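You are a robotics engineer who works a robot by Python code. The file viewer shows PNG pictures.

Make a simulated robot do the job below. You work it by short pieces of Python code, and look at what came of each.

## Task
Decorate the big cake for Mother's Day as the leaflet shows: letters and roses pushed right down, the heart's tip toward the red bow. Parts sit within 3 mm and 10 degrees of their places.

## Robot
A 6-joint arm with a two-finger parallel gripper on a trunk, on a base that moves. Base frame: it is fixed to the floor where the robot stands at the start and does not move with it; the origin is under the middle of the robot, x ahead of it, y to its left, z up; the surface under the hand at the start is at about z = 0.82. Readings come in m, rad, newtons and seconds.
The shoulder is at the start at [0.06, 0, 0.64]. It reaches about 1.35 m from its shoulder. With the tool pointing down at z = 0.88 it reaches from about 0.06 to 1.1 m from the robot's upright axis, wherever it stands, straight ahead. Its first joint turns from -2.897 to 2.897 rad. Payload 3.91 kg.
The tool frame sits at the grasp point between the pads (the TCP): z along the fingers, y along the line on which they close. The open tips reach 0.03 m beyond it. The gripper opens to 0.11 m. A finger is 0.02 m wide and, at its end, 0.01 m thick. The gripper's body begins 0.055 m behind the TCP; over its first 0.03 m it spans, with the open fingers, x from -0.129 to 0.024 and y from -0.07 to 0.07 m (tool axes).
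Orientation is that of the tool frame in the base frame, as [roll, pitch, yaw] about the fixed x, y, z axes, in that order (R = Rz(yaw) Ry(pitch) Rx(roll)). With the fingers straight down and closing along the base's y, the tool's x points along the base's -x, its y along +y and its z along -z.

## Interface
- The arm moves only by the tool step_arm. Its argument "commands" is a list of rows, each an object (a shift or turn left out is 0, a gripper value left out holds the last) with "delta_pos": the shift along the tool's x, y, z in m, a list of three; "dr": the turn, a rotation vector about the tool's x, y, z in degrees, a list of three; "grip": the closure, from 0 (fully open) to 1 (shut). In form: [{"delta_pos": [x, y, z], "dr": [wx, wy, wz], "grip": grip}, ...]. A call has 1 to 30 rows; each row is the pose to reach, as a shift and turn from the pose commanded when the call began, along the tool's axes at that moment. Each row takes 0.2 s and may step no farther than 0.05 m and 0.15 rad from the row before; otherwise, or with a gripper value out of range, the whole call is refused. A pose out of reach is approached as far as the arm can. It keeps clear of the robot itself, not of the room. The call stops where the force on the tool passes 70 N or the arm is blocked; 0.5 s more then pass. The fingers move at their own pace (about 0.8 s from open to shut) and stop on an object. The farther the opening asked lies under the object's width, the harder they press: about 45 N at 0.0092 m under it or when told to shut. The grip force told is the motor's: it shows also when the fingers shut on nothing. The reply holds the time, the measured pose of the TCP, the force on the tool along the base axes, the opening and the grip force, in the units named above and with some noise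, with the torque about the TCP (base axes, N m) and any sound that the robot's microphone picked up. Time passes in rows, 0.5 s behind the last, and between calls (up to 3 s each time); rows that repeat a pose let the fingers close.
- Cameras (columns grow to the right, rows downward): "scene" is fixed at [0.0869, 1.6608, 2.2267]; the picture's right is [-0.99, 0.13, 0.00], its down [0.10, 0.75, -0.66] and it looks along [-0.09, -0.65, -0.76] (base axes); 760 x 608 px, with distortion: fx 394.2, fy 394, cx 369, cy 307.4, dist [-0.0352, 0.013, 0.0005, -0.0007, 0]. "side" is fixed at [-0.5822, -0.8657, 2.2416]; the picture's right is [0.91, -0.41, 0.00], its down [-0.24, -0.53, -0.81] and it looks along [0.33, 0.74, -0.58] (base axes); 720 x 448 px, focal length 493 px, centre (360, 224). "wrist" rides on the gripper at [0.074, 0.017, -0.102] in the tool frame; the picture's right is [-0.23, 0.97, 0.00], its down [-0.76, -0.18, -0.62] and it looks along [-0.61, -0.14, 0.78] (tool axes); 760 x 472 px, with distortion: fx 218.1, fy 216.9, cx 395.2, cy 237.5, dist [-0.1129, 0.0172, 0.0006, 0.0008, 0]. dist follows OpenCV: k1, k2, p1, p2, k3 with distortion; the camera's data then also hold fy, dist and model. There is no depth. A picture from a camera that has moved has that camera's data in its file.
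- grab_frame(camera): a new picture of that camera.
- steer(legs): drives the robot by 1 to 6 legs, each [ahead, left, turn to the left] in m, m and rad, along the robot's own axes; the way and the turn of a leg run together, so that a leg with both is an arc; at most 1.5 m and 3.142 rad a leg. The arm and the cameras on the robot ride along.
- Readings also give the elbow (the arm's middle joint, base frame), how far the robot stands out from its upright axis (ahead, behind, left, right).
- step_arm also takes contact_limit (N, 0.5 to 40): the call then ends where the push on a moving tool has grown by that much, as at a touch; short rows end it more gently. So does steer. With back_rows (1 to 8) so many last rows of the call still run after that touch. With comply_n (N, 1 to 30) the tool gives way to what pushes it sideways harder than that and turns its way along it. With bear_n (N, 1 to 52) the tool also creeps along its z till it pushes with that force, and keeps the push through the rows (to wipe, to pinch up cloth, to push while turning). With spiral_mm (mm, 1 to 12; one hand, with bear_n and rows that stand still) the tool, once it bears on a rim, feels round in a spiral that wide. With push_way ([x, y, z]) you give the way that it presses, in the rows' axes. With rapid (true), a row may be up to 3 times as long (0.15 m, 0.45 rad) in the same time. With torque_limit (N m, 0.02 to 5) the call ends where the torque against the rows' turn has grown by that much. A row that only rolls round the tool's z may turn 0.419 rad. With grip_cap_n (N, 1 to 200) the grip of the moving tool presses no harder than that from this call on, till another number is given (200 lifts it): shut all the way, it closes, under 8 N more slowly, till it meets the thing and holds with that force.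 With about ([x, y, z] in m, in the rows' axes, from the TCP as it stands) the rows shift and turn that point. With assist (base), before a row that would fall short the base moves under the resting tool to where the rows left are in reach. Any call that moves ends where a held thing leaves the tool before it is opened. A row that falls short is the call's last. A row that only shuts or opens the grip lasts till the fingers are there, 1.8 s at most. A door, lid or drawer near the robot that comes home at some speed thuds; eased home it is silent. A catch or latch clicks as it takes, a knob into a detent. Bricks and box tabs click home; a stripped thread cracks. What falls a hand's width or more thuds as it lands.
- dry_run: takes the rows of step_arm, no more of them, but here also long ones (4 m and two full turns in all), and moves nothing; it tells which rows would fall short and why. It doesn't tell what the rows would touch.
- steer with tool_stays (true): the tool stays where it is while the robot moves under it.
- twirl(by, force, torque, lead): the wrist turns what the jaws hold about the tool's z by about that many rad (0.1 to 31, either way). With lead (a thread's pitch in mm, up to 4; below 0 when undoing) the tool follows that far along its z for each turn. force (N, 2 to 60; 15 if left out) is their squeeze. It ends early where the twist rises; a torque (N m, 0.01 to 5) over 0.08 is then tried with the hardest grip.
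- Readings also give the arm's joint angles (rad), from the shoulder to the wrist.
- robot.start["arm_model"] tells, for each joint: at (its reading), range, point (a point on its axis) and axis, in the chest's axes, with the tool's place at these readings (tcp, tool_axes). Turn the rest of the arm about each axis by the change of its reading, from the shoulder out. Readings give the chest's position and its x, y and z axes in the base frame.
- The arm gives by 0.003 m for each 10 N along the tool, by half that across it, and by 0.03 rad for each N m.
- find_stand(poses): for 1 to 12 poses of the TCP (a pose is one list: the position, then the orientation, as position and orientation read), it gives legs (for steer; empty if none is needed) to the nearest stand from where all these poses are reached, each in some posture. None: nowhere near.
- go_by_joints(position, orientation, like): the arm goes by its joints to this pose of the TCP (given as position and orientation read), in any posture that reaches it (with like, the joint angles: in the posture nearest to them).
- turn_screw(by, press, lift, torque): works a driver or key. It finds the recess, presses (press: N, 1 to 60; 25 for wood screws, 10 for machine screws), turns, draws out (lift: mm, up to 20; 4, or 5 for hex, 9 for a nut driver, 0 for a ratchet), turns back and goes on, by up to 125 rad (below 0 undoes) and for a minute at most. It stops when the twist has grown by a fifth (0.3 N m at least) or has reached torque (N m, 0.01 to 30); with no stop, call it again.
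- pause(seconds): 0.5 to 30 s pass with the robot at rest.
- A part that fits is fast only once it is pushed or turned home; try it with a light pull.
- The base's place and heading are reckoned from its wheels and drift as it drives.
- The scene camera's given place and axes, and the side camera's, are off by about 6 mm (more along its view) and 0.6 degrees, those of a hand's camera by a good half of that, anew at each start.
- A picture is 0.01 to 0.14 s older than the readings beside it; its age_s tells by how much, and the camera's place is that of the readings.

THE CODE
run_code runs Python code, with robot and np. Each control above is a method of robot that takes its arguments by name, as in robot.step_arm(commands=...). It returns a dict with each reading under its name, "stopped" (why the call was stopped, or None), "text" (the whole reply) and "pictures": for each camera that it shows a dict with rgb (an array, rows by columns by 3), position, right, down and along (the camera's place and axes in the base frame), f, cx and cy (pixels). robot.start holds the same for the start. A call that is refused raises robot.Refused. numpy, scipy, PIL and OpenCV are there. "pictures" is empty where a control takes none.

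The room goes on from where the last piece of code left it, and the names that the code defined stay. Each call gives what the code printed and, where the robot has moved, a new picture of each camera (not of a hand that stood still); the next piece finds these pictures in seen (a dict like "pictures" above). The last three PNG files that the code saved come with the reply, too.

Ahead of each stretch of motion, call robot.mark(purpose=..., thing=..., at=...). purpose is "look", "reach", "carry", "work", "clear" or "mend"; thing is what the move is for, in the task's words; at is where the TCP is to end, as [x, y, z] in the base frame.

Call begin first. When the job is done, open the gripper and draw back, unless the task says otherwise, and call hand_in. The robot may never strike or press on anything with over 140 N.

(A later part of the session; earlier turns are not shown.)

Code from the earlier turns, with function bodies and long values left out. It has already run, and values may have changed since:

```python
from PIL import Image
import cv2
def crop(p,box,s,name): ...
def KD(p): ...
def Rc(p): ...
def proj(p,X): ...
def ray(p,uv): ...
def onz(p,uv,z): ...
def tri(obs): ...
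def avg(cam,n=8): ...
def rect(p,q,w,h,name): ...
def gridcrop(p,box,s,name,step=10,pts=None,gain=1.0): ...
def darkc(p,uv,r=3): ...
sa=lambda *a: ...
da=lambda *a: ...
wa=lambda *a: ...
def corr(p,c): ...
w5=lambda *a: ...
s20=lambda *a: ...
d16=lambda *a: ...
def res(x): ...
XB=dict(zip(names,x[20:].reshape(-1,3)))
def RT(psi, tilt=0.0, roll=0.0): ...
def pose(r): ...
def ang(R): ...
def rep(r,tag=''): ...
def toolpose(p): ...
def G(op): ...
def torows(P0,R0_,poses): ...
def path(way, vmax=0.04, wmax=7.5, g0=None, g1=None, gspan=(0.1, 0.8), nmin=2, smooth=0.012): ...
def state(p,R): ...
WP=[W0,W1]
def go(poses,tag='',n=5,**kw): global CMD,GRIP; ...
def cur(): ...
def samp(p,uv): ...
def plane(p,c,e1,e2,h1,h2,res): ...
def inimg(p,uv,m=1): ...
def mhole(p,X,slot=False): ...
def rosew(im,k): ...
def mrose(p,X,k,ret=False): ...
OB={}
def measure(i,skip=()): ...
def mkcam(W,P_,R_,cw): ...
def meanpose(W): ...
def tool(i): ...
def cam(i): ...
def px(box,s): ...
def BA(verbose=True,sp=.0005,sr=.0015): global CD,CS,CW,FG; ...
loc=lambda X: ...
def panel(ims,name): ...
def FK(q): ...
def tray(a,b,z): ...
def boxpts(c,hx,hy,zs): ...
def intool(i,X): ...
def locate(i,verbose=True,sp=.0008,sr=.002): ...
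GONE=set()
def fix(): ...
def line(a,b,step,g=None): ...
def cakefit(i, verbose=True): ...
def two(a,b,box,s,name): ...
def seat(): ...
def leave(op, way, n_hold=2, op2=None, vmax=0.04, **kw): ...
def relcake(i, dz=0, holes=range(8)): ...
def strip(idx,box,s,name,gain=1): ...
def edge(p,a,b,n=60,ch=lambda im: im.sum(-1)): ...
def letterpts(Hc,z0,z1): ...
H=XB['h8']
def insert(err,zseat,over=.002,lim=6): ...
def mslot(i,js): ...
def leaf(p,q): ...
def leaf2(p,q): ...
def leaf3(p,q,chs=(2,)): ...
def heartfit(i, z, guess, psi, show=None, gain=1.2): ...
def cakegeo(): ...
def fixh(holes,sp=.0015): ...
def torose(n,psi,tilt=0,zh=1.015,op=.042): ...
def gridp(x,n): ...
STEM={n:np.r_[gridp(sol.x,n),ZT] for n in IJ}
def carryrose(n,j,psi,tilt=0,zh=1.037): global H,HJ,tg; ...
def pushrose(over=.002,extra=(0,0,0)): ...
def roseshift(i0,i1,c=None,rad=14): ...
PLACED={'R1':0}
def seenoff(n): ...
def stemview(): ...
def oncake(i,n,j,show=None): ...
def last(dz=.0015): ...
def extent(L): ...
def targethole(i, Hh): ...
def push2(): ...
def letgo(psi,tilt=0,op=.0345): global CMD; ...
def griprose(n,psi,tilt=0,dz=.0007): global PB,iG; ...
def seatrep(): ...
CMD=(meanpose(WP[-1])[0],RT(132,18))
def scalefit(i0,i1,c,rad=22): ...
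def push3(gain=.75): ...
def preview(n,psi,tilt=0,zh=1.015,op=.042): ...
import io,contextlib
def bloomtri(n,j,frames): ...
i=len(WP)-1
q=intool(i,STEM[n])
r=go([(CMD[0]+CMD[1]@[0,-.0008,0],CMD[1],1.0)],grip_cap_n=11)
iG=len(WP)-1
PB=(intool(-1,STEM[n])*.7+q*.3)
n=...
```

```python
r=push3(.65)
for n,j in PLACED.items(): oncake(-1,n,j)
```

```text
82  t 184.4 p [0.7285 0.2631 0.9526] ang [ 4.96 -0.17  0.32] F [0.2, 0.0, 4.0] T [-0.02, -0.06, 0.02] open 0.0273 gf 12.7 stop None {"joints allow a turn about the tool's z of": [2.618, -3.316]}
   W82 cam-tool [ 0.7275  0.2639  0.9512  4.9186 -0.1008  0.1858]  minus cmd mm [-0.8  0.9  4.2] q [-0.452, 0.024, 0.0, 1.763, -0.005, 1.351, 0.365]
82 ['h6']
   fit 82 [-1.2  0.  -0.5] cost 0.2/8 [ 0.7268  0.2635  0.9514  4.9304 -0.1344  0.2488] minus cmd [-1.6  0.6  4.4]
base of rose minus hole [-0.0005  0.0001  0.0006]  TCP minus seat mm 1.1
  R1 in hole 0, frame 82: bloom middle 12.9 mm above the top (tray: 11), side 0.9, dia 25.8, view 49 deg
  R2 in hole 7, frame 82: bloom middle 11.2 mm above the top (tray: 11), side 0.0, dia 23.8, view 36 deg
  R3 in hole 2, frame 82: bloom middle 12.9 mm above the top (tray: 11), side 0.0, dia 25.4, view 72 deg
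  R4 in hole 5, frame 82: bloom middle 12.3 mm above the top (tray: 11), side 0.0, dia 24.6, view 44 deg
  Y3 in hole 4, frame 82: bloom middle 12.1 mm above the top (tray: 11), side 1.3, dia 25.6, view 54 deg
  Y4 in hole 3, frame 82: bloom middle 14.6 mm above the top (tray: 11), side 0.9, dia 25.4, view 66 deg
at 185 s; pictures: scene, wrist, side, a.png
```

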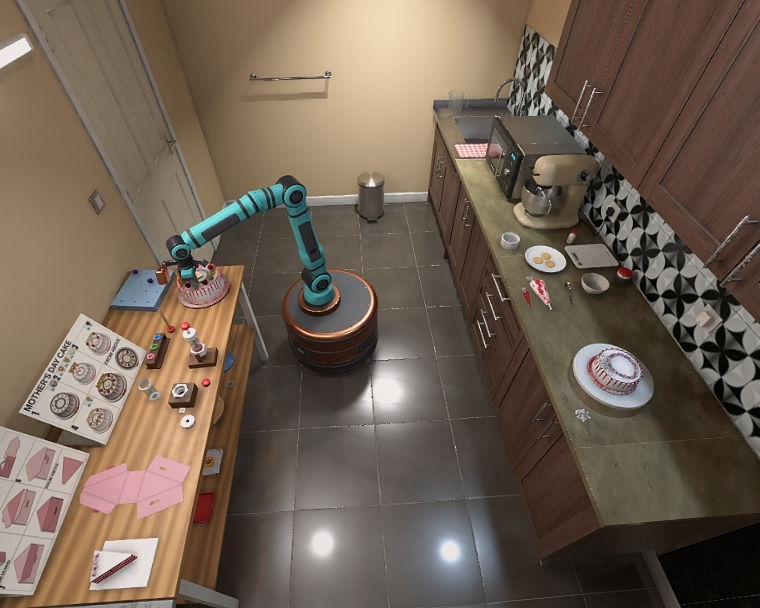

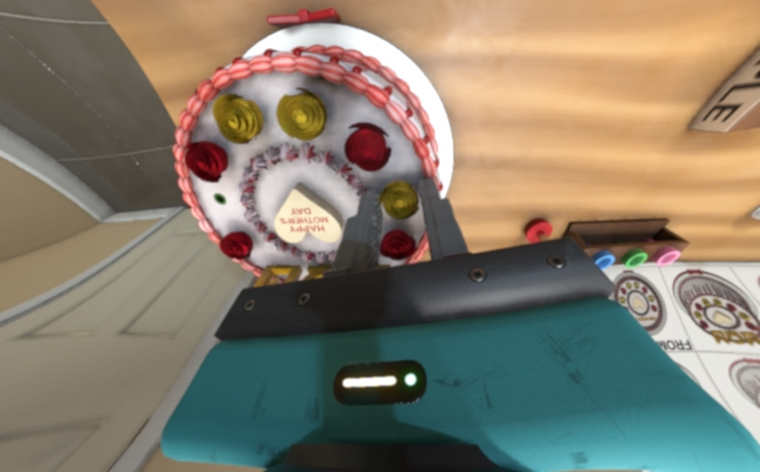

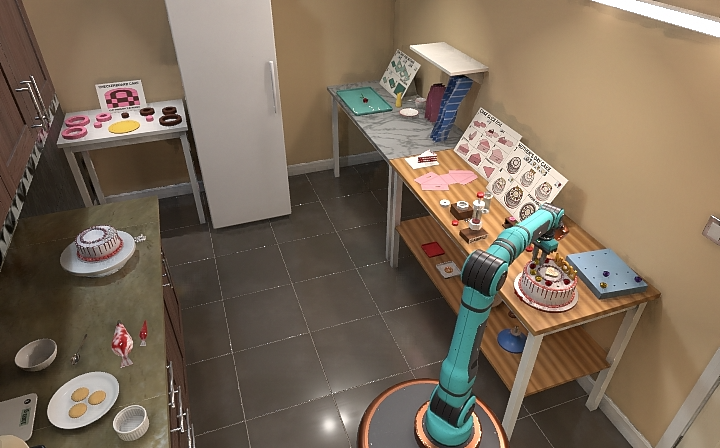

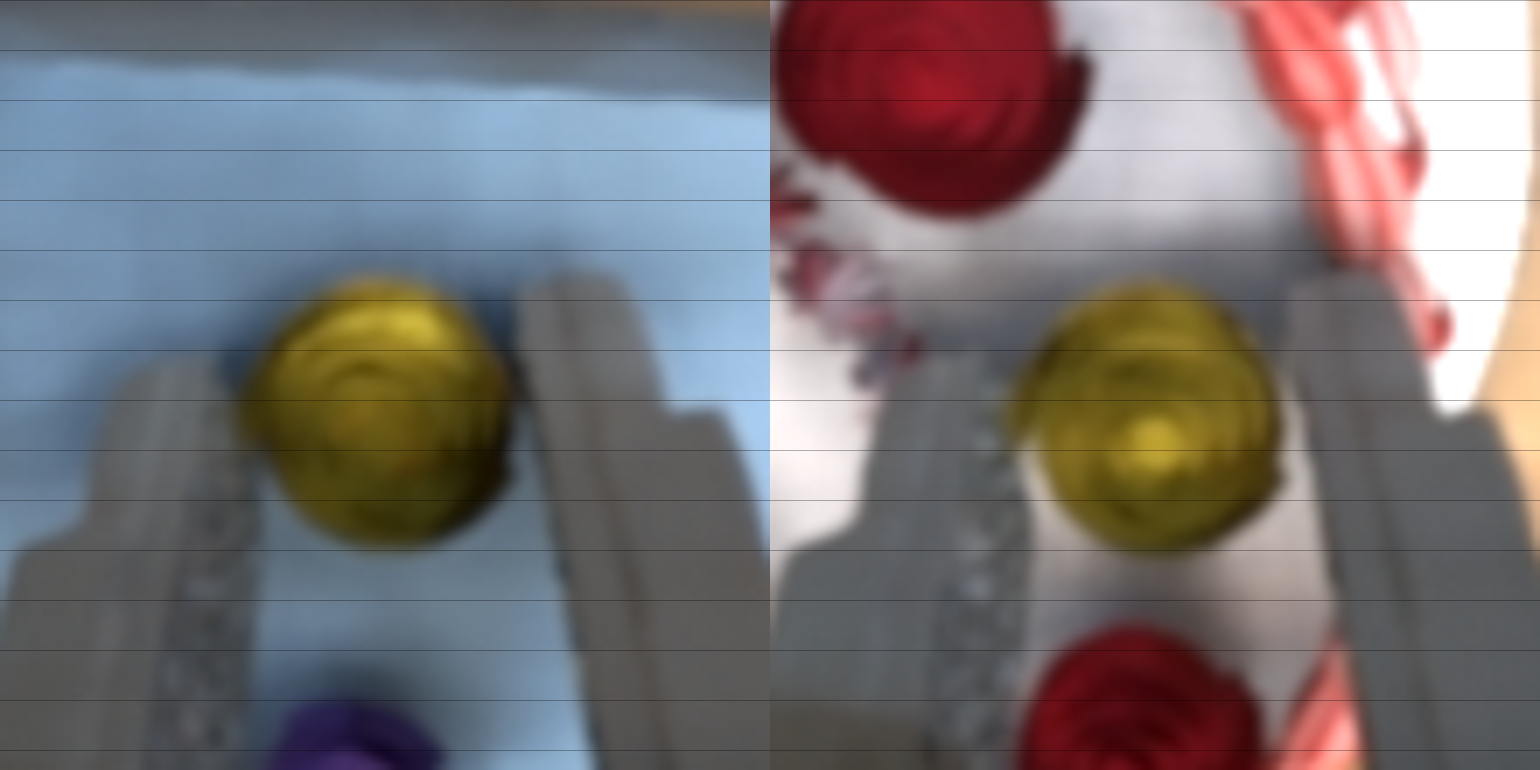

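```python
r=last(.0015)
```

```text
83  t 185.8 p [0.7272 0.2645 0.9496] ang [ 4.96 -0.06  0.32] F [0.7, -0.4, -0.1] T [0.0, 0.0, 0.01] open 0.0272 gf 13.0 stop stopped in row 1: the force on the tool changed by as much as was asked; the commanded pose now lies on the row's line, as far along as the tool got {"joints allow a turn about the tool's z of": [2.618, -3.316], 'stopped in row 1': "the force on the tool changed by as much as was asked; the commanded pose now lies on the row's line, as far along as the tool got"}
clock: 185.8
position: [0.7272, 0.2645, 0.9496]
orientation: [-3.136, 0.001, -3.055]
force: [0.7, -0.4, -0.1]
torque: [0.0, 0.0, 0.01]
opening: 0.0272
grip_force: 13.0
joint angles: [-0.454, 0.026, 0.0, 1.766, -0.005, 1.347, 0.367]
elbow: [0.2352, 0.024, 1.2324]
joints allow a turn about the tool's z of: [2.618, -3.316]
robot x, y, heading: [0.1204, -0.0022, -0.005]
stands out: [0.738, 0.305, 0.339, 0.305]
chest position: [0.1818, 0.0001, 0.6389]
chest axes: [[1.0, -0.001, -0.003], [0.001, 1.0, -0.001], [0.003, 0.001, 1.0]]
stopped in row 1: the force on the tool changed by as much as was asked; the commanded pose now lies on the row's line, as far along as the tool got
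   W83 cam-tool [ 0.7279  0.2641  0.9492  4.9011 -0.1232  0.3712]  minus cmd mm [-0.4  1.2  3.6] q [-0.454, 0.026, 0.0, 1.766, -0.005, 1.347, 0.367]
83 ['h6']
   fit 83 [-1.  -0.3 -0.1] cost 0.1/8 [ 0.7265  0.264   0.9493  4.9234 -0.0881  0.3459] minus cmd [-1.4 -0.1  0.2]
base of rose minus hole [-0.0008  0.0005 -0.0015]  TCP minus seat mm -1.4 (array([0.2 , 1.23]), np.float64(0.84))
at 186 s; pictures: scene, wrist, side
```

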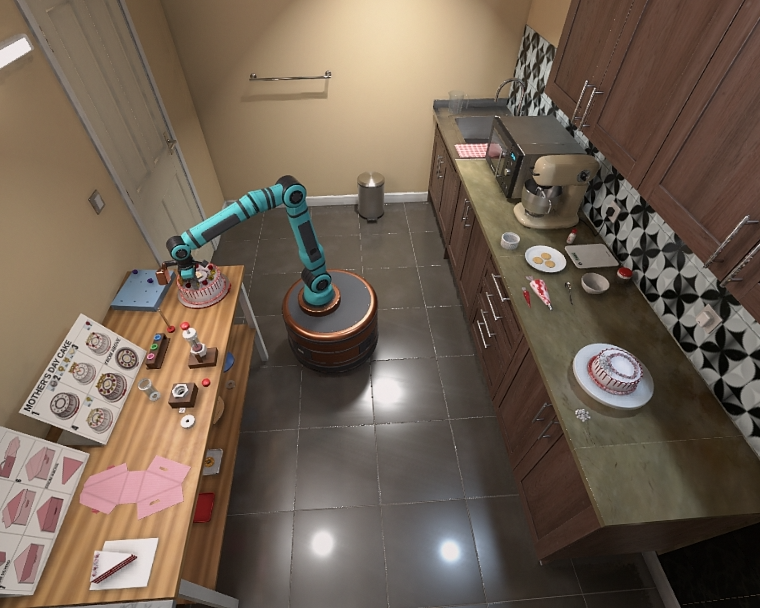

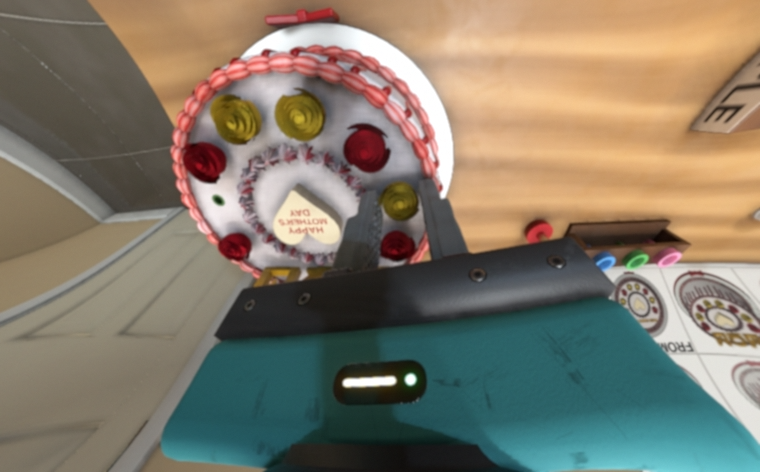

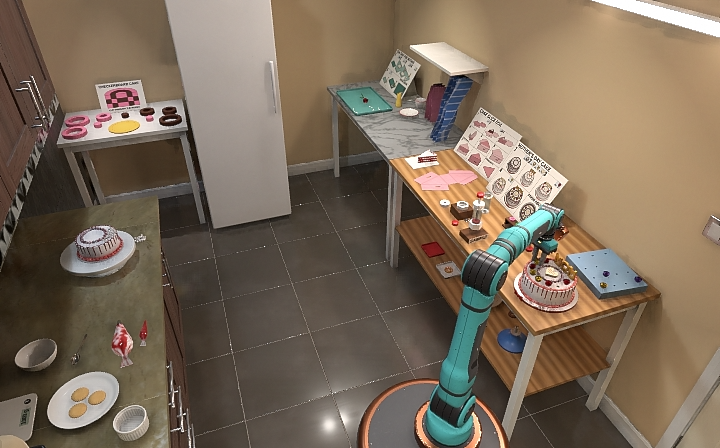

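```python
letgo(5); PLACED['Y2']=1
for n,j in PLACED.items():
    if n!='Y2': bloomtri(n,j,[f for f in [69,70,71,75,76,77,81,82,83,84] if not (n=='Y3' and f<72) and not (n=='Y4' and f<77)])
preview('Y1',-18)
g=torose('Y1',-18)
```

```text
84  t 186.3 p [0.7269 0.2645 0.95  ] ang [ 4.96 -0.06  0.32] F [-1.0, -0.9, 3.6] T [0.13, -0.02, 0.03] open 0.034 gf 0.2 stop None {'mean force': [0.05, -0.53, 0.35], "joints allow a turn about the tool's z of": [2.618, -3.316]}
   W84 cam-tool [ 0.7277  0.2641  0.9495  4.9126 -0.0685  0.3628]  minus cmd mm [ 0.1 -0.2  0.1] q [-0.454, 0.026, 0.0, 1.766, -0.005, 1.349, 0.367]
84 ['h6']
   fit 84 [-1.1 -0.2 -0.2] cost 0.2/8 [ 0.7262  0.2642  0.9495  4.9286 -0.0609  0.3399] minus cmd [-1.4 -0.2  0.1]
tool moved [ 0.34  0.19 -0.18] rose px shift (array([0.04, 0.27]), np.float64(0.9))
R1 0 bloom minus hole mm [ 20.5  -1.8 -11. ] res [(82, np.float64(0.2)), (83, np.float64(0.2)), (84, np.float64(0.3))] sd [38.7  5.5 44.9]
R2 7 bloom minus hole mm [ 0.1 -0.1 11.3] res [(69, np.float64(0.5)), (70, np.float64(0.4)), (71, np.float64(0.2)), (75, np.float64(0.5)), (76, np.float64(0.3)), (77, np.float64(0.2)), (81, np.float64(0.2)), (82, np.float64(0.2)), (83, np.float64(0.4)), (84, np.float64(0.3))] sd [0.2 0.2 0.3]
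R3 2 bloom minus hole mm [ 0.1 -0.2 11. ] res [(76, np.float64(0.5)), (77, np.float64(0.9)), (81, np.float64(0.4)), (82, np.float64(0.4)), (83, np.float64(0.2)), (84, np.float64(0.3))] sd [0.2 0.2 0.5]
R4 5 bloom minus hole mm [ 0.6 -0.9 11.9] res [(69, np.float64(0.2)), (70, np.float64(0.2)), (71, np.float64(0.2)), (75, np.float64(0.8)), (76, np.float64(0.8)), (77, np.float64(0.7)), (81, np.float64(0.6)), (82, np.float64(0.5)), (83, np.float64(0.7)), (84, np.float64(0.8))] sd [0.1 0.2 0.3]
Y3 4 bloom minus hole mm [-1.1  0.3 12.7] res [(75, np.float64(0.4)), (76, np.float64(0.6)), (77, np.float64(0.3)), (81, np.float64(0.4)), (82, np.float64(0.2)), (83, np.float64(0.5)), (84, np.float64(0.6))] sd [0.2 0.2 0.4]
Y4 3 bloom minus hole mm [ 0.6 -0.6 12.5] res [(77, np.float64(0.9)), (81, np.float64(0.7)), (82, np.float64(0.4)), (83, np.float64(0.1)), (84, np.float64(0.2))] sd [0.2 0.2 0.6]
14 [array([0.728, 0.264, 0.961]), array([0.728, 0.264, 0.986]), array([0.733, 0.259, 1.013]), array([0.758, 0.237, 1.015]), array([0.784, 0.214, 1.015]), array([0.81 , 0.191, 1.015]), array([0.836, 0.167, 1.015]), array([0.862, 0.145, 1.011]), array([0.883, 0.126, 0.993]), array([0.904, 0.107, 0.972]), array([0.924, 0.089, 0.951]), array([0.928, 0.085, 0.922]), array([0.928, 0.085, 0.903]), array([0.928, 0.085, 0.894])]
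wall gap 0.105 wrist gap 0.177 box low z 0.950 near letters None
[[-0.95  0.31  0.  ]
 [ 0.31  0.95  0.  ]
 [ 0.    0.   -1.  ]]
14 [array([0.    , 0.    , 0.0104]), array([ 0.    , -0.    ,  0.0339]), array([ 0.0036, -0.0032,  0.0616])] over letters [np.float64(1.015), np.float64(1.015), np.float64(1.015)]
wall gap 0.105 wrist gap 0.177 box low z 0.978 near letters None
85  t 189.7 p [0.929  0.0836 0.9242] ang [-18.08  -0.06  -0.09] F [-0.5, -1.4, 0.3] T [-0.01, -0.01, -0.03] open 0.0399 gf 0.0 stop None {"joints allow a turn about the tool's z of": [2.443, -3.316]}
   W85 cam-tool [  0.929    0.0824   0.9239 -17.9104   0.0368  -0.0731]  minus cmd mm [ 0.6 -2.9  1.4] q [-0.112, 0.272, 0.0, 1.504, 0.002, 1.361, 0.424]
85 ['Y1']
   fit 85 [-1.   1.4 -0.6] cost 2.9/8 [  0.928    0.0844   0.9235 -17.9959   0.0126  -0.0972] minus cmd [-0.4 -0.9  1. ]
at 190 s; pictures: scene, wrist, side
```

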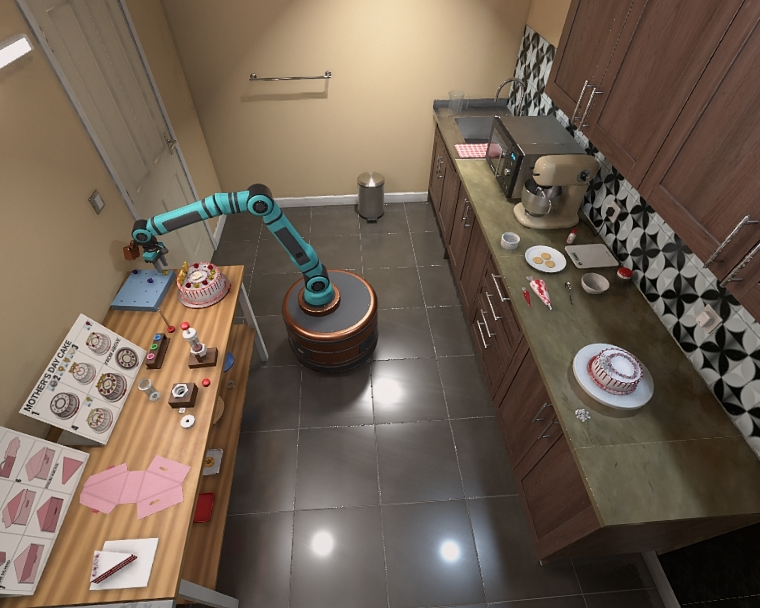

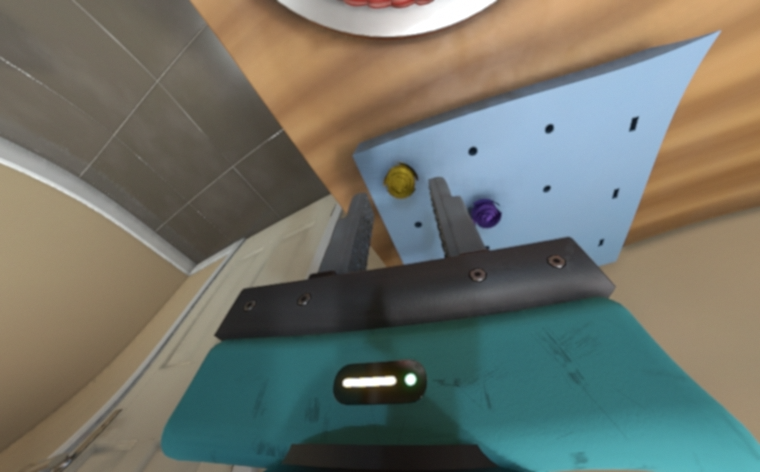

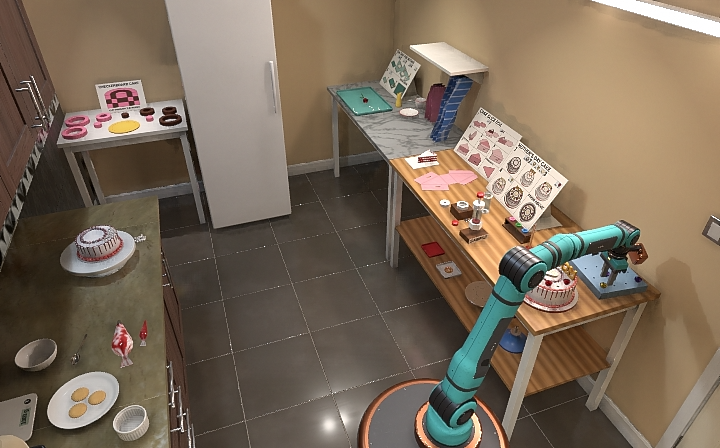

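```python
def mtray(p,X):
    c=np.array(X,float)
    if (c-p['position'])@p['along']<.03: return None
    for it in range(3):
        im,XX,uv=plane(p,c,np.array([1.,0,0]),np.array([0,1.,0]),.008,.008,.0002); rr=np.linalg.norm(XX-c,axis=-1)
        if not inimg(p,uv[rr<.008]): return None
        ring=im[(rr>.0065)&(rr<.008)]
        if it==2 and (ring[:,2]>ring[:,0]*1.12+3).mean()<.97: return None
        bg=np.median(ring[:,2]); wt=np.clip(.8-im[...,2]/bg,0,.3)*(rr<.0065)
        if wt.sum()<20: return None
        c=(XX*wt[...,None]).sum((0,1))/wt.sum()
    return proj(p,c)
BL={'R2':[.1,-.1,11.3],'R3':[.1,-.2,11.],'R4':[.6,-.9,11.9],'Y3':[-1.1,.3,12.7],'Y4':[.6,-.6,12.5]}
for n,v in BL.items(): XB['hb'+n]=XB['h%d'%PLACED[n]]+np.array(v)*1e-3
for n in ['Y2','R1','Y4','R2']: XB['s'+n]=STEM[n]
_measure=measure
def measure(i,skip=()):
    p=cam(i)
    if tool(i)[0][0]>.88:
        for n in ['Y2','R1','Y4','R2']:
            uv=mtray(p,STEM[n])
            if uv is not None and np.linalg.norm(uv-proj(p,STEM[n]))<4: OB[i,'s'+n]=(uv,.35)
    else:
        for n in BL:
            with contextlib.redirect_stdout(io.StringIO()) as f: uv=oncake(i,n,PLACED[n])
            if uv is not None and 23.3<float(f.getvalue().split('dia ')[1].split(',')[0])<27 and np.linalg.norm(uv-proj(p,XB['hb'+n]))<4: OB[i,'hb'+n]=(uv,.7)
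    _measure(i,skip)
fix(); p=cam(-1); print({n_:np.round(proj(p,XB[n_])-v[0],1).tolist() for (a,n_),v in OB.items() if a==85}); print(intool(-1,STEM['Y1']))
```

```text
85 ['Y1', 'sY2', 'sR1', 'sY4', 'sR2']
   fit 85 [-0.4  1.4 -0. ] cost 5.6/16 [  0.9286   0.0844   0.924  -18.0912  -0.0088  -0.1304] minus cmd [ 0.2 -1.   1.5]
{'Y1': [-0.2, -1.5], 'sY2': [0.3, -0.1], 'sR1': [0.0, -0.0], 'sY4': [-0.2, 0.4], 'sR2': [0.1, 0.0]}
[0.0007 0.0007 0.0685]
at 190 s; pictures: none, as the robot has not moved
```

```python
n='Y1'; psi=-18; Rg=RT(psi); g=STEM[n]+[0,0,.0125+.002]-.0255*Rg[:,2]
s=cur(); e=np.r_[g+[.0003,0,-.0005],psi,0,0]
r=go(line(s,e,.0049),contact_limit=4); assert r['stopped'] is None
GONE.add(n); fix(); i=len(WP)-1; q=intool(i,STEM[n]); m=mrose(cam(i),XB[n],'Y',True); print('stem in tool',q,m,proj(cam(i),XB[n])); assert abs(q[1])<.0028 and abs(q[0])<.003
dy=.5*q[1] if abs(q[1])>.001 else 0
r=go([(CMD[0]+CMD[1]@[0,dy,0],CMD[1],1.0)],grip_cap_n=11); fix(); iG=len(WP)-1
PB=(intool(-1,STEM[n])*.7+q*.3); print('stem in tool',intool(-1,STEM[n]),'shift',roseshift(i,iG)); PB[1]=0
assert .022<r['opening']<.031 and r['grip_force']>5 and abs(intool(-1,STEM[n])[1])<.0017
carryrose('Y1',6,psi); stemview(); Hs_=targethole(-1,H)
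for n,j in PLACED.items(): oncake(-1,n,j)
```

```text
86  t 191.4 p [0.9289 0.084  0.8951] ang [-18.08  -0.06  -0.09] F [0.3, -0.5, 0.5] T [0.01, 0.01, -0.01] open 0.0399 gf 0.1 stop None {"joints allow a turn about the tool's z of": [2.443, -3.316]}
   W86 cam-tool [  0.9289   0.0837   0.8954 -18.0361  -0.1183  -0.0985]  minus cmd mm [ 0.4 -1.7  0.4] q [-0.113, 0.278, 0.0, 1.548, 0.002, 1.311, 0.424]
86 ['sY2', 'sR1', 'sY4', 'sR2']
   fit 86 [-0.4  1.   0.2] cost 2.1/14 [  0.9285   0.0849   0.8955 -18.096   -0.0862  -0.109 ] minus cmd [-0.  -0.6  0.5]
stem in tool [0.0005 0.0004 0.04  ] (array([400.3525, 198.1955]), np.float64(0.02564773827049813), np.float64(1.0)) [399.8513 197.4118]
87  t 192.5 p [0.9294 0.0842 0.8953] ang [-18.08   0.06   0.03] F [-0.3, 0.1, 0.8] T [-0.02, 0.03, 0.02] open 0.0277 gf 10.8 stop None {'mean force': [0.05, -0.17, 0.24], "joints allow a turn about the tool's z of": [2.443, -3.316]}
   W87 cam-tool [  0.9291   0.0822   0.8959 -18.0206   0.0833   0.0891]  minus cmd mm [ 0.5 -3.3  0.9] q [-0.113, 0.279, 0.0, 1.545, 0.0, 1.314, 0.426]
87 ['sY2', 'sR1', 'sY4', 'sR2']
   fit 87 [-0.5  1.8  0.2] cost 3.5/14 [  0.9287   0.085    0.8958 -18.0978   0.0801   0.0288] minus cmd [ 0.2 -0.5  0.8]
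stem in tool [0.0006 0.0003 0.0403] shift (array([-0.54, -0.64]), np.float64(0.92))
15 [array([0.    , 0.    , 0.0092]), array([-0.    ,  0.    ,  0.0299]), array([-0.0019,  0.0003,  0.058 ])] over letters [array([0.825, 0.103, 1.037]), array([0.797, 0.108, 1.037])]
wall gap 0.105 wrist gap 0.177 box low z 0.959 near letters 1.043131041928982
88  t 196.0 p [0.7117 0.1205 0.987 ] ang [-18.08   0.23  -0.03] F [-0.1, -0.7, 1.0] T [-0.02, -0.04, 0.03] open 0.0277 gf 11.3 stop None {"joints allow a turn about the tool's z of": [2.443, -3.491]}
   W88 cam-tool [  0.7112   0.1205   0.9871 -18.1244   0.1723   0.0519]  minus cmd mm [-0.5 -1.9 -1. ] q [-0.225, -0.087, 0.0, 1.815, 0.002, 1.414, 0.536]
88 ['hbR3', 'hbR4', 'hbY3', 'hbY4']
   fit 88 [-0.6  0.1 -1. ] cost 3.6/14 [  0.7108   0.1206   0.9861 -18.1561   0.1963   0.032 ] minus cmd [-0.8 -1.8 -2. ]
   res {'hbR3': [-0.1, 0.5], 'hbR4': [0.0, -1.1], 'hbY3': [0.3, -0.7], 'hbY4': [-0.4, 0.6]}
base of rose minus hole [-0.001  -0.0018  0.035 ]
shift in hand (array([ 0.02, -0.1 ]), np.float64(0.77))
   target hole seen off by mm [-0.1 -0.1] radius 4.8
  R1 in hole 0, frame 88: bloom middle 11.4 mm above the top (tray: 11), side 0.7, dia 23.6, view 47 deg
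  R2 in hole 7, frame 88: bloom middle 16.1 mm above the top (tray: 11), side 5.6, dia 18.0, view 56 deg
  R3 in hole 2, frame 88: bloom middle 10.8 mm above the top (tray: 11), side 0.1, dia 25.2, view 58 deg
  R4 in hole 5, frame 88: bloom middle 20.3 mm above the top (tray: 11), side 0.7, dia 24.7, view 79 deg
  Y3 in hole 4, frame 88: bloom middle 10.3 mm above the top (tray: 11), side 0.7, dia 25.4, view 80 deg
  Y4 in hole 3, frame 88: bloom middle 12.1 mm above the top (tray: 11), side 0.5, dia 25.0, view 68 deg
  Y2 in hole 1, frame 88: bloom middle 11.0 mm above the top (tray: 11), side 0.4, dia 25.1, view 51 deg
at 196 s; pictures: scene, wrist, side, a.png, b.png, c.png
```

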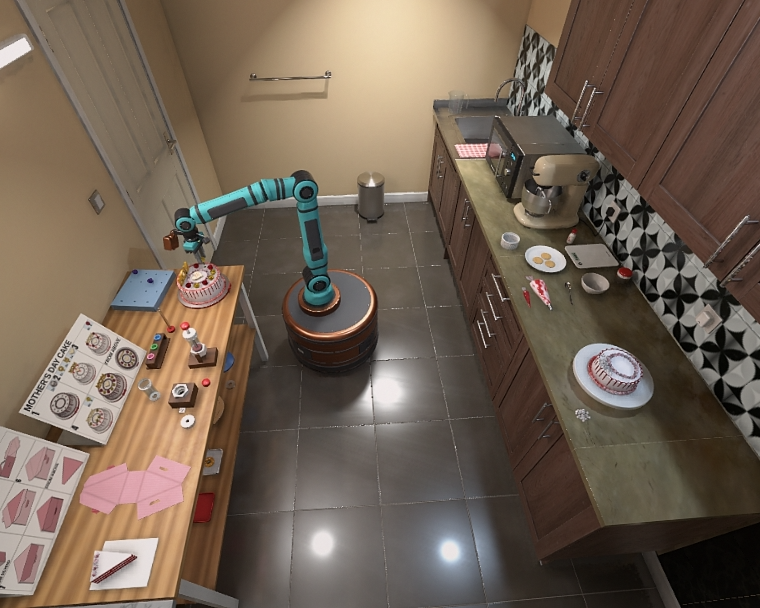

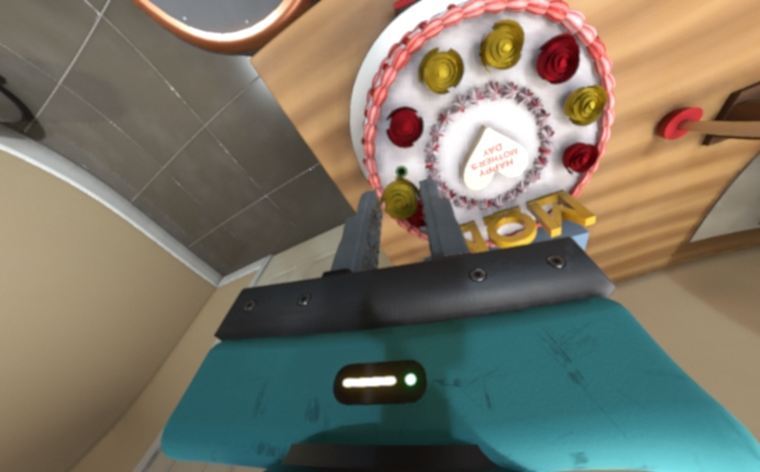

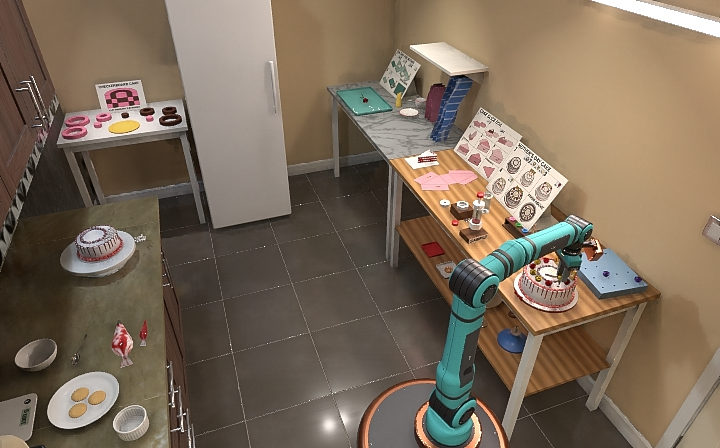

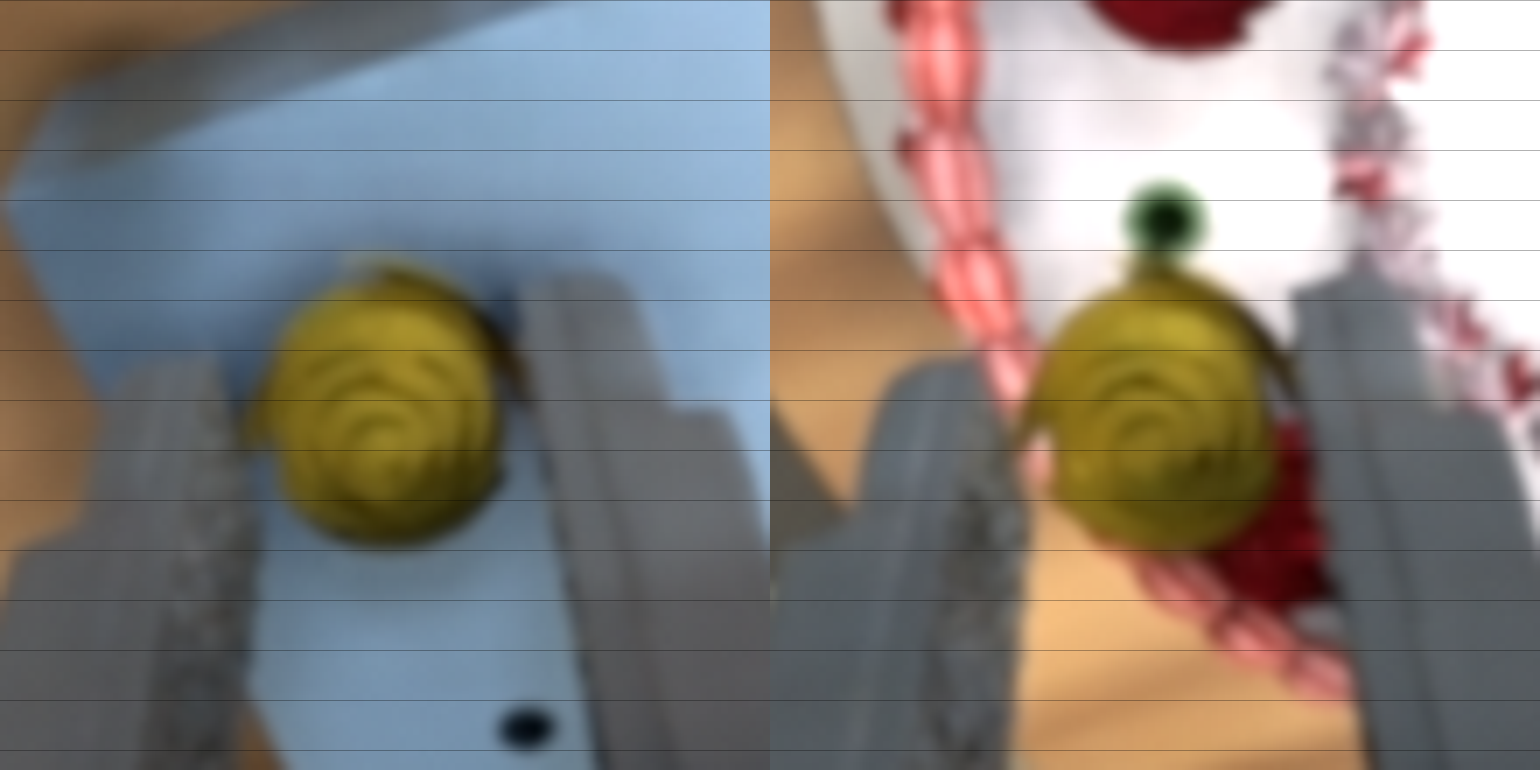

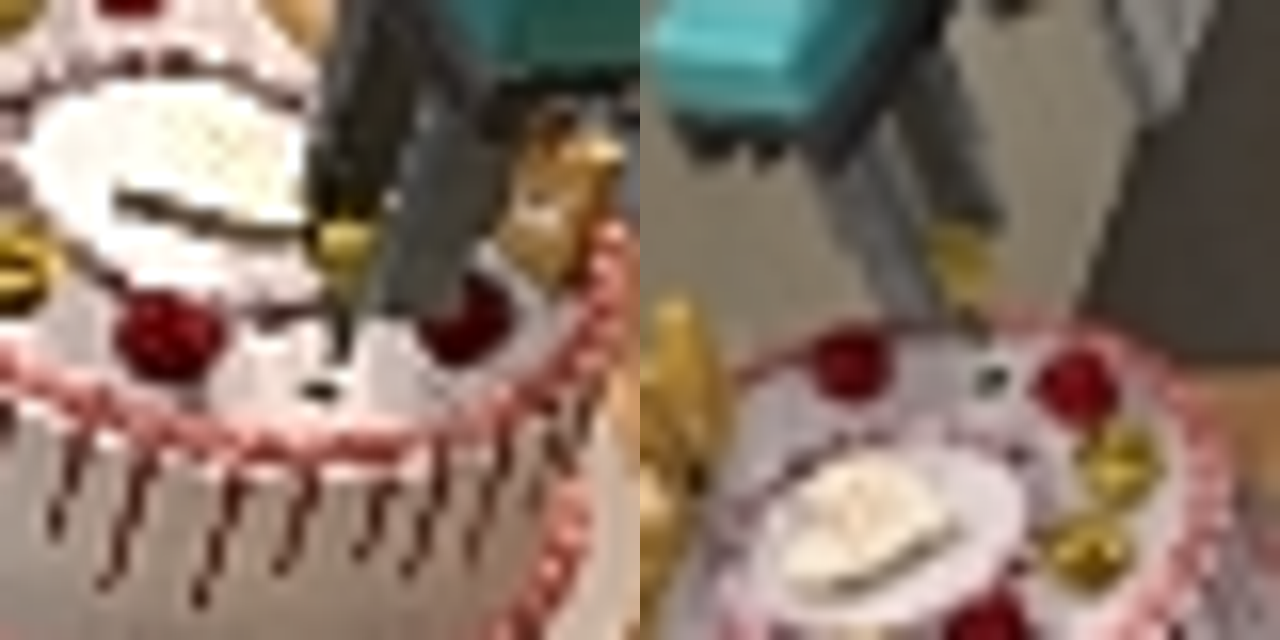

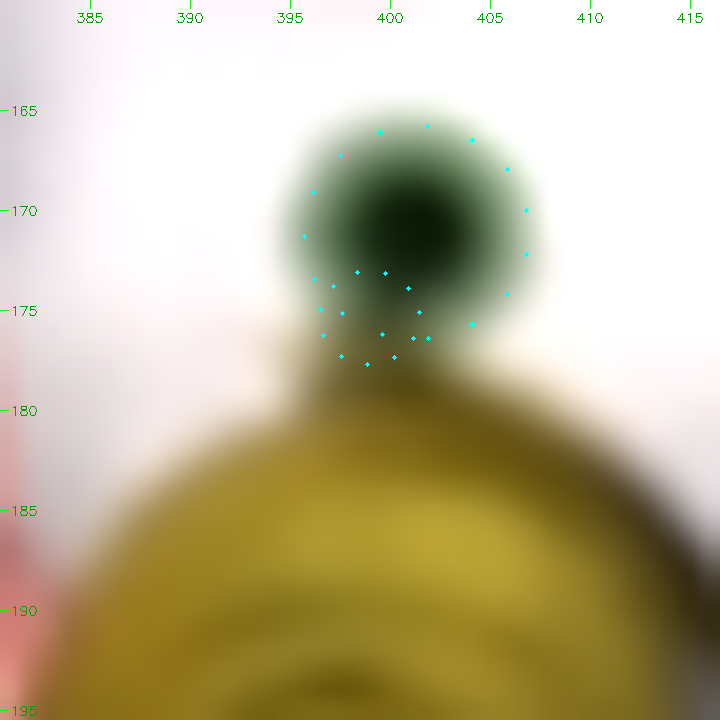

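```python
r=push3(.75)
for n,j in PLACED.items(): oncake(-1,n,j)
print(roseshift(iG,len(WP)-1),roseshift(len(WP)-2,len(WP)-1))
```

```text
89  t 198.5 p [0.7133 0.1222 0.9507] ang [-17.85   0.17   0.03] F [-0.3, -1.7, 6.2] T [0.0, 0.03, 0.0] open 0.0278 gf 11.3 stop None {"joints allow a turn about the tool's z of": [2.443, -3.491]}
   W89 cam-tool [  0.7131   0.1221   0.9498 -17.9925   0.1689   0.0559]  minus cmd mm [ 0.8 -1.5  1.5] q [-0.229, -0.077, 0.0, 1.873, 0.0, 1.346, 0.539]
89 ['hbR3', 'hbY3']
   fit 89 [-0.9  0.8 -0.7] cost 2.3/10 [  0.7123   0.123    0.9496 -17.9917   0.1683   0.0504] minus cmd [ 0.  -0.6  1.2]
base of rose minus hole [ 0.0005  0.0006 -0.0016]  TCP minus seat mm -0.9
  R1 in hole 0, frame 89: bloom middle 10.5 mm above the top (tray: 11), side 0.5, dia 23.5, view 40 deg
  R2 in hole 7, frame 89: bloom middle 11.9 mm above the top (tray: 11), side 4.0, dia 21.4, view 50 deg
  R3 in hole 2, frame 89: bloom middle 10.7 mm above the top (tray: 11), side 0.2, dia 25.6, view 52 deg
  R4 in hole 5, frame 89: bloom middle 19.7 mm above the top (tray: 11), side 0.2, dia 25.2, view 75 deg
  Y3 in hole 4, frame 89: bloom middle 11.8 mm above the top (tray: 11), side 0.6, dia 25.8, view 79 deg
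  Y2 in hole 1, frame 89: bloom middle 10.4 mm above the top (tray: 11), side 0.2, dia 25.2, view 44 deg
(array([-0.07,  0.32]), np.float64(0.81)) (array([-0.01,  0.4 ]), np.float64(0.88))
at 199 s; pictures: scene, wrist, side, a.png
```

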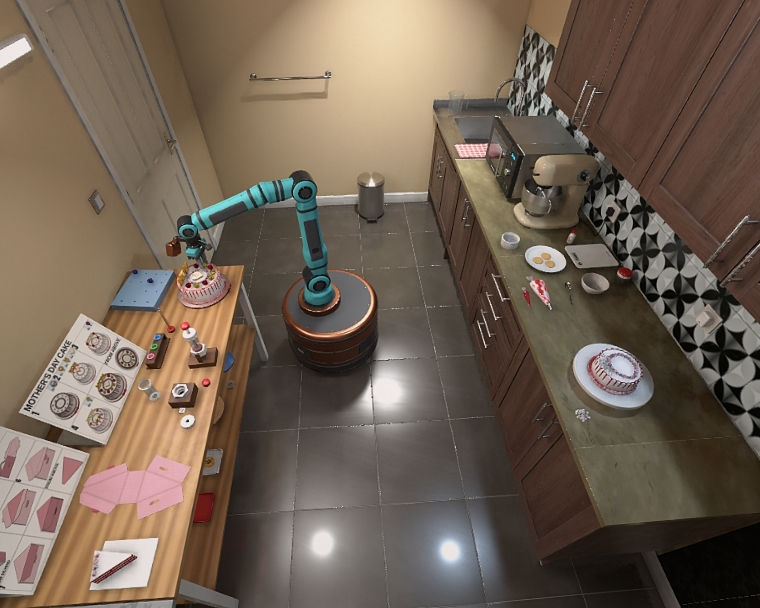

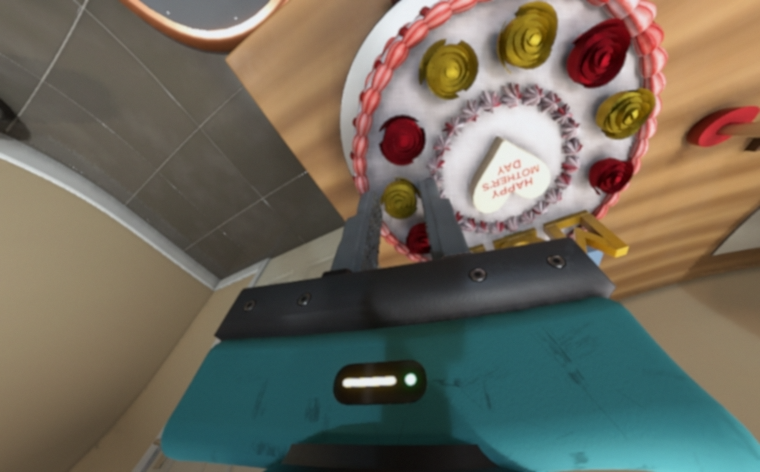

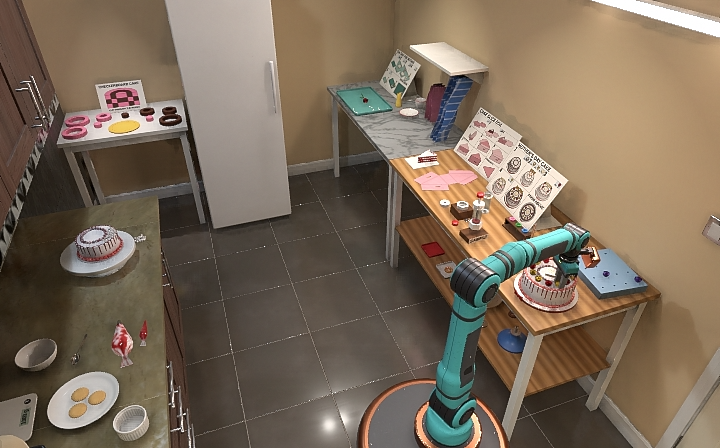

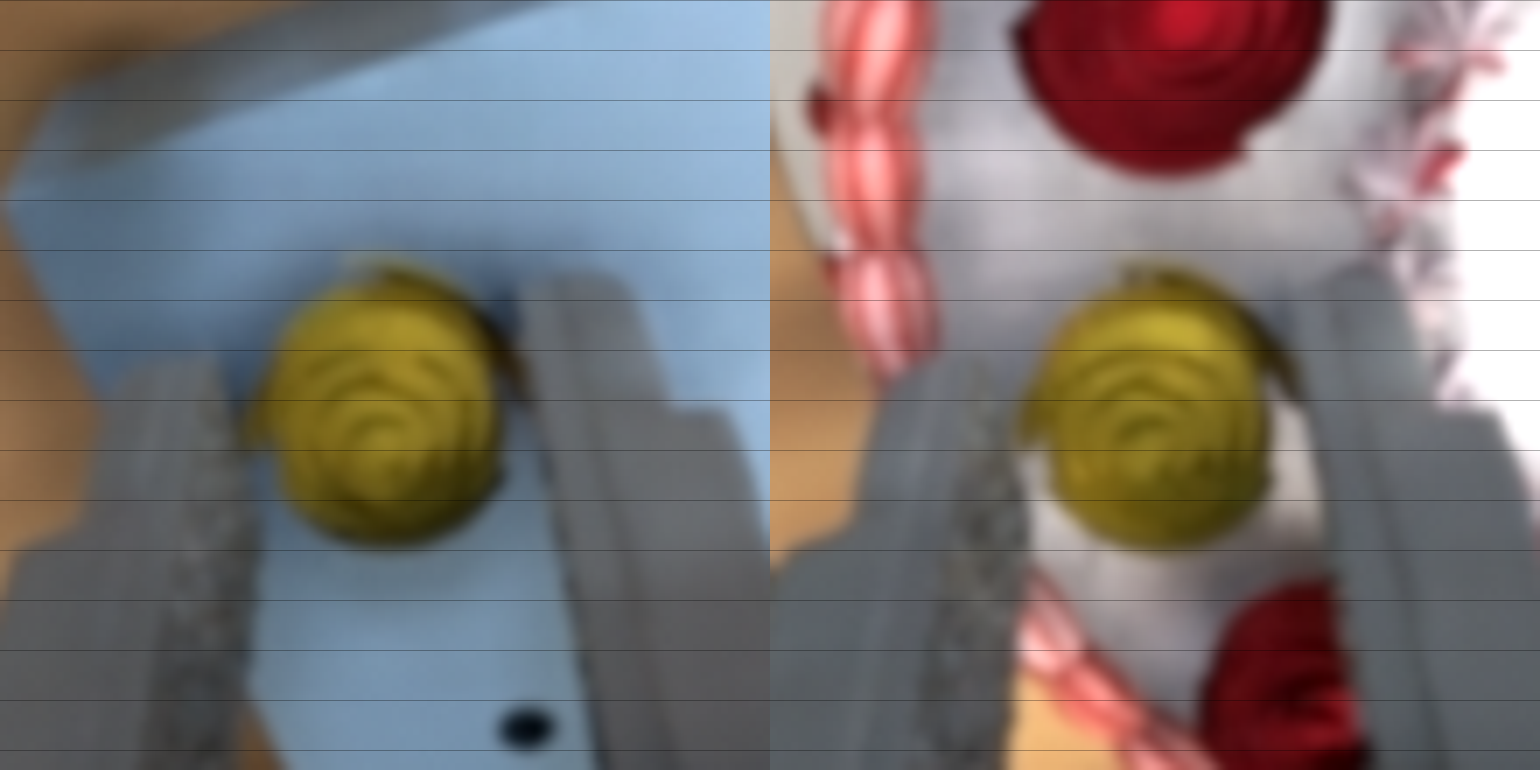

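```python
letgo(-18); PLACED['Y1']=6
first={'R1':60,'R2':62,'R3':66,'R4':69,'Y3':75,'Y4':81,'Y2':88}
for n,j in PLACED.items():
    if n in first: bloomtri(n,j,[f for f in [69,70,71,75,76,77,81,82,83,84,88,89,90] if f>=first[n]]+({'Y2':[84],'Y4':[77],'Y3':[71]}.get(n,[])))
# crops of R4 from several frames, with the axis of its hole marked at 0, 11 and 22 mm
ims=[]
for n,fr in (('R4',[70,76,82,89]),('R3',[76,82,89,88]),('R2',[70,76,82,75])):
    row=[]
    for i in fr:
        p=cam(i); Hh=XB['h%d'%PLACED[n]]; c=Hh+[0,0,.011]; d=c-p['position']; d/=np.linalg.norm(d); e1=np.cross(d,[0,0,1]); e1/=np.linalg.norm(e1); e2=np.cross(d,e1)
        a=np.arange(-180,180)*.0001; XX=c+a[None,:,None]*e1+a[:,None,None]*e2
        im=np.clip(samp(p,proj(p,XX.reshape(-1,3))).reshape(360,360,3)*1.3,0,255).astype(np.uint8).copy()
        for z in (0,.011,.022):
            X=Hh+[0,0,z]; v=X-p['position']; X=p['position']+v*((c-p['position'])@d)/(v@d)
            cv2.circle(im,(int(180+(X-c)@e1*1e4),int(180+(X-c)@e2*1e4)),2,(0,255,255),-1)
        cv2.circle(im,(180,180),125,(0,255,0),1); cv2.putText(im,'%s %d %d'%(n,i,np.degrees(np.arcsin(-d[2]))),(3,15),0,.5,(0,0,255))
        row.append(im)
    ims.append(np.concatenate(row,1))
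Image.fromarray(np.concatenate(ims,0)).save('a.png')
```

```text
90  t 199.4 p [0.7135 0.1227 0.9498] ang [-17.91  -0.29  -0.03] F [0.6, -0.3, -0.9] T [0.02, 0.01, -0.01] open 0.0347 gf 0.0 stop None {"joints allow a turn about the tool's z of": [2.443, -3.491]}
   W90 cam-tool [  0.7139   0.1222   0.9494 -17.977   -0.4037   0.0652]  minus cmd mm [ 1.6 -1.4 -1.2] q [-0.229, -0.08, 0.0, 1.876, -0.003, 1.337, 0.543]
90 ['hbR2', 'hbR3']
   fit 90 [-0.7  1.5 -1.5] cost 1.2/10 [  0.713    0.1239   0.9481 -17.8956  -0.3591   0.035 ] minus cmd [ 0.7  0.4 -2.5]
tool moved [-0.35  1.1   1.47] rose px shift (array([0.19, 0.5 ]), np.float64(0.89))
R1 0 bloom minus hole mm [2.1 0.8 9.5] res [(82, np.float64(0.7)), (83, np.float64(0.3)), (84, np.float64(0.7)), (88, np.float64(0.3)), (89, np.float64(0.7)), (90, np.float64(0.6))] sd [0.4 0.2 0.4]
R2 7 bloom minus hole mm [ 0.  -0.2 11.2] res [(69, np.float64(0.6)), (70, np.float64(0.5)), (71, np.float64(0.3)), (75, np.float64(0.4)), (76, np.float64(0.3)), (77, np.float64(0.1)), (81, np.float64(0.2)), (82, np.float64(0.2)), (83, np.float64(0.4)), (84, np.float64(0.3)), (90, np.float64(0.3))] sd [0.2 0.2 0.3]
R3 2 bloom minus hole mm [-0.  -0.2 11.1] res [(76, np.float64(0.5)), (77, np.float64(0.8)), (81, np.float64(0.4)), (82, np.float64(0.5)), (83, np.float64(0.3)), (84, np.float64(0.4)), (88, np.float64(0.2)), (89, np.float64(0.3)), (90, np.float64(0.2))] sd [0.2 0.2 0.3]
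R4 5 bloom minus hole mm [ 0.8 -0.9 11.9] res [(69, np.float64(0.5)), (70, np.float64(0.2)), (71, np.float64(0.1)), (75, np.float64(0.5)), (76, np.float64(0.6)), (77, np.float64(0.4)), (81, np.float64(0.8)), (82, np.float64(0.8)), (83, np.float64(1.0)), (84, np.float64(1.0)), (88, np.float64(0.6)), (89, np.float64(0.8)), (90, np.float64(1.7))] sd [0.1 0.1 0.3]
Y3 4 bloom minus hole mm [-0.9  0.2 12.5] res [(75, np.float64(0.2)), (76, np.float64(0.4)), (77, np.float64(0.3)), (81, np.float64(0.5)), (82, np.float64(0.4)), (83, np.float64(0.7)), (84, np.float64(0.7)), (88, np.float64(0.2)), (89, np.float64(0.2)), (90, np.float64(1.2)), (71, np.float64(0.5))] sd [0.1 0.1 0.3]
Y4 3 bloom minus hole mm [ 0.6 -0.5 12.7] res [(81, np.float64(0.7)), (82, np.float64(0.4)), (83, np.float64(0.1)), (84, np.float64(0.2)), (88, np.float64(0.2)), (77, np.float64(0.9))] sd [0.2 0.2 0.4]
Y2 1 bloom minus hole mm [ 0.7  0.2 10.2] res [(88, np.float64(0.1)), (89, np.float64(0.3)), (90, np.float64(0.1)), (84, np.float64(0.3))] sd [0.4 0.4 0.6]
at 199 s; pictures: scene, wrist, side, a.png
```

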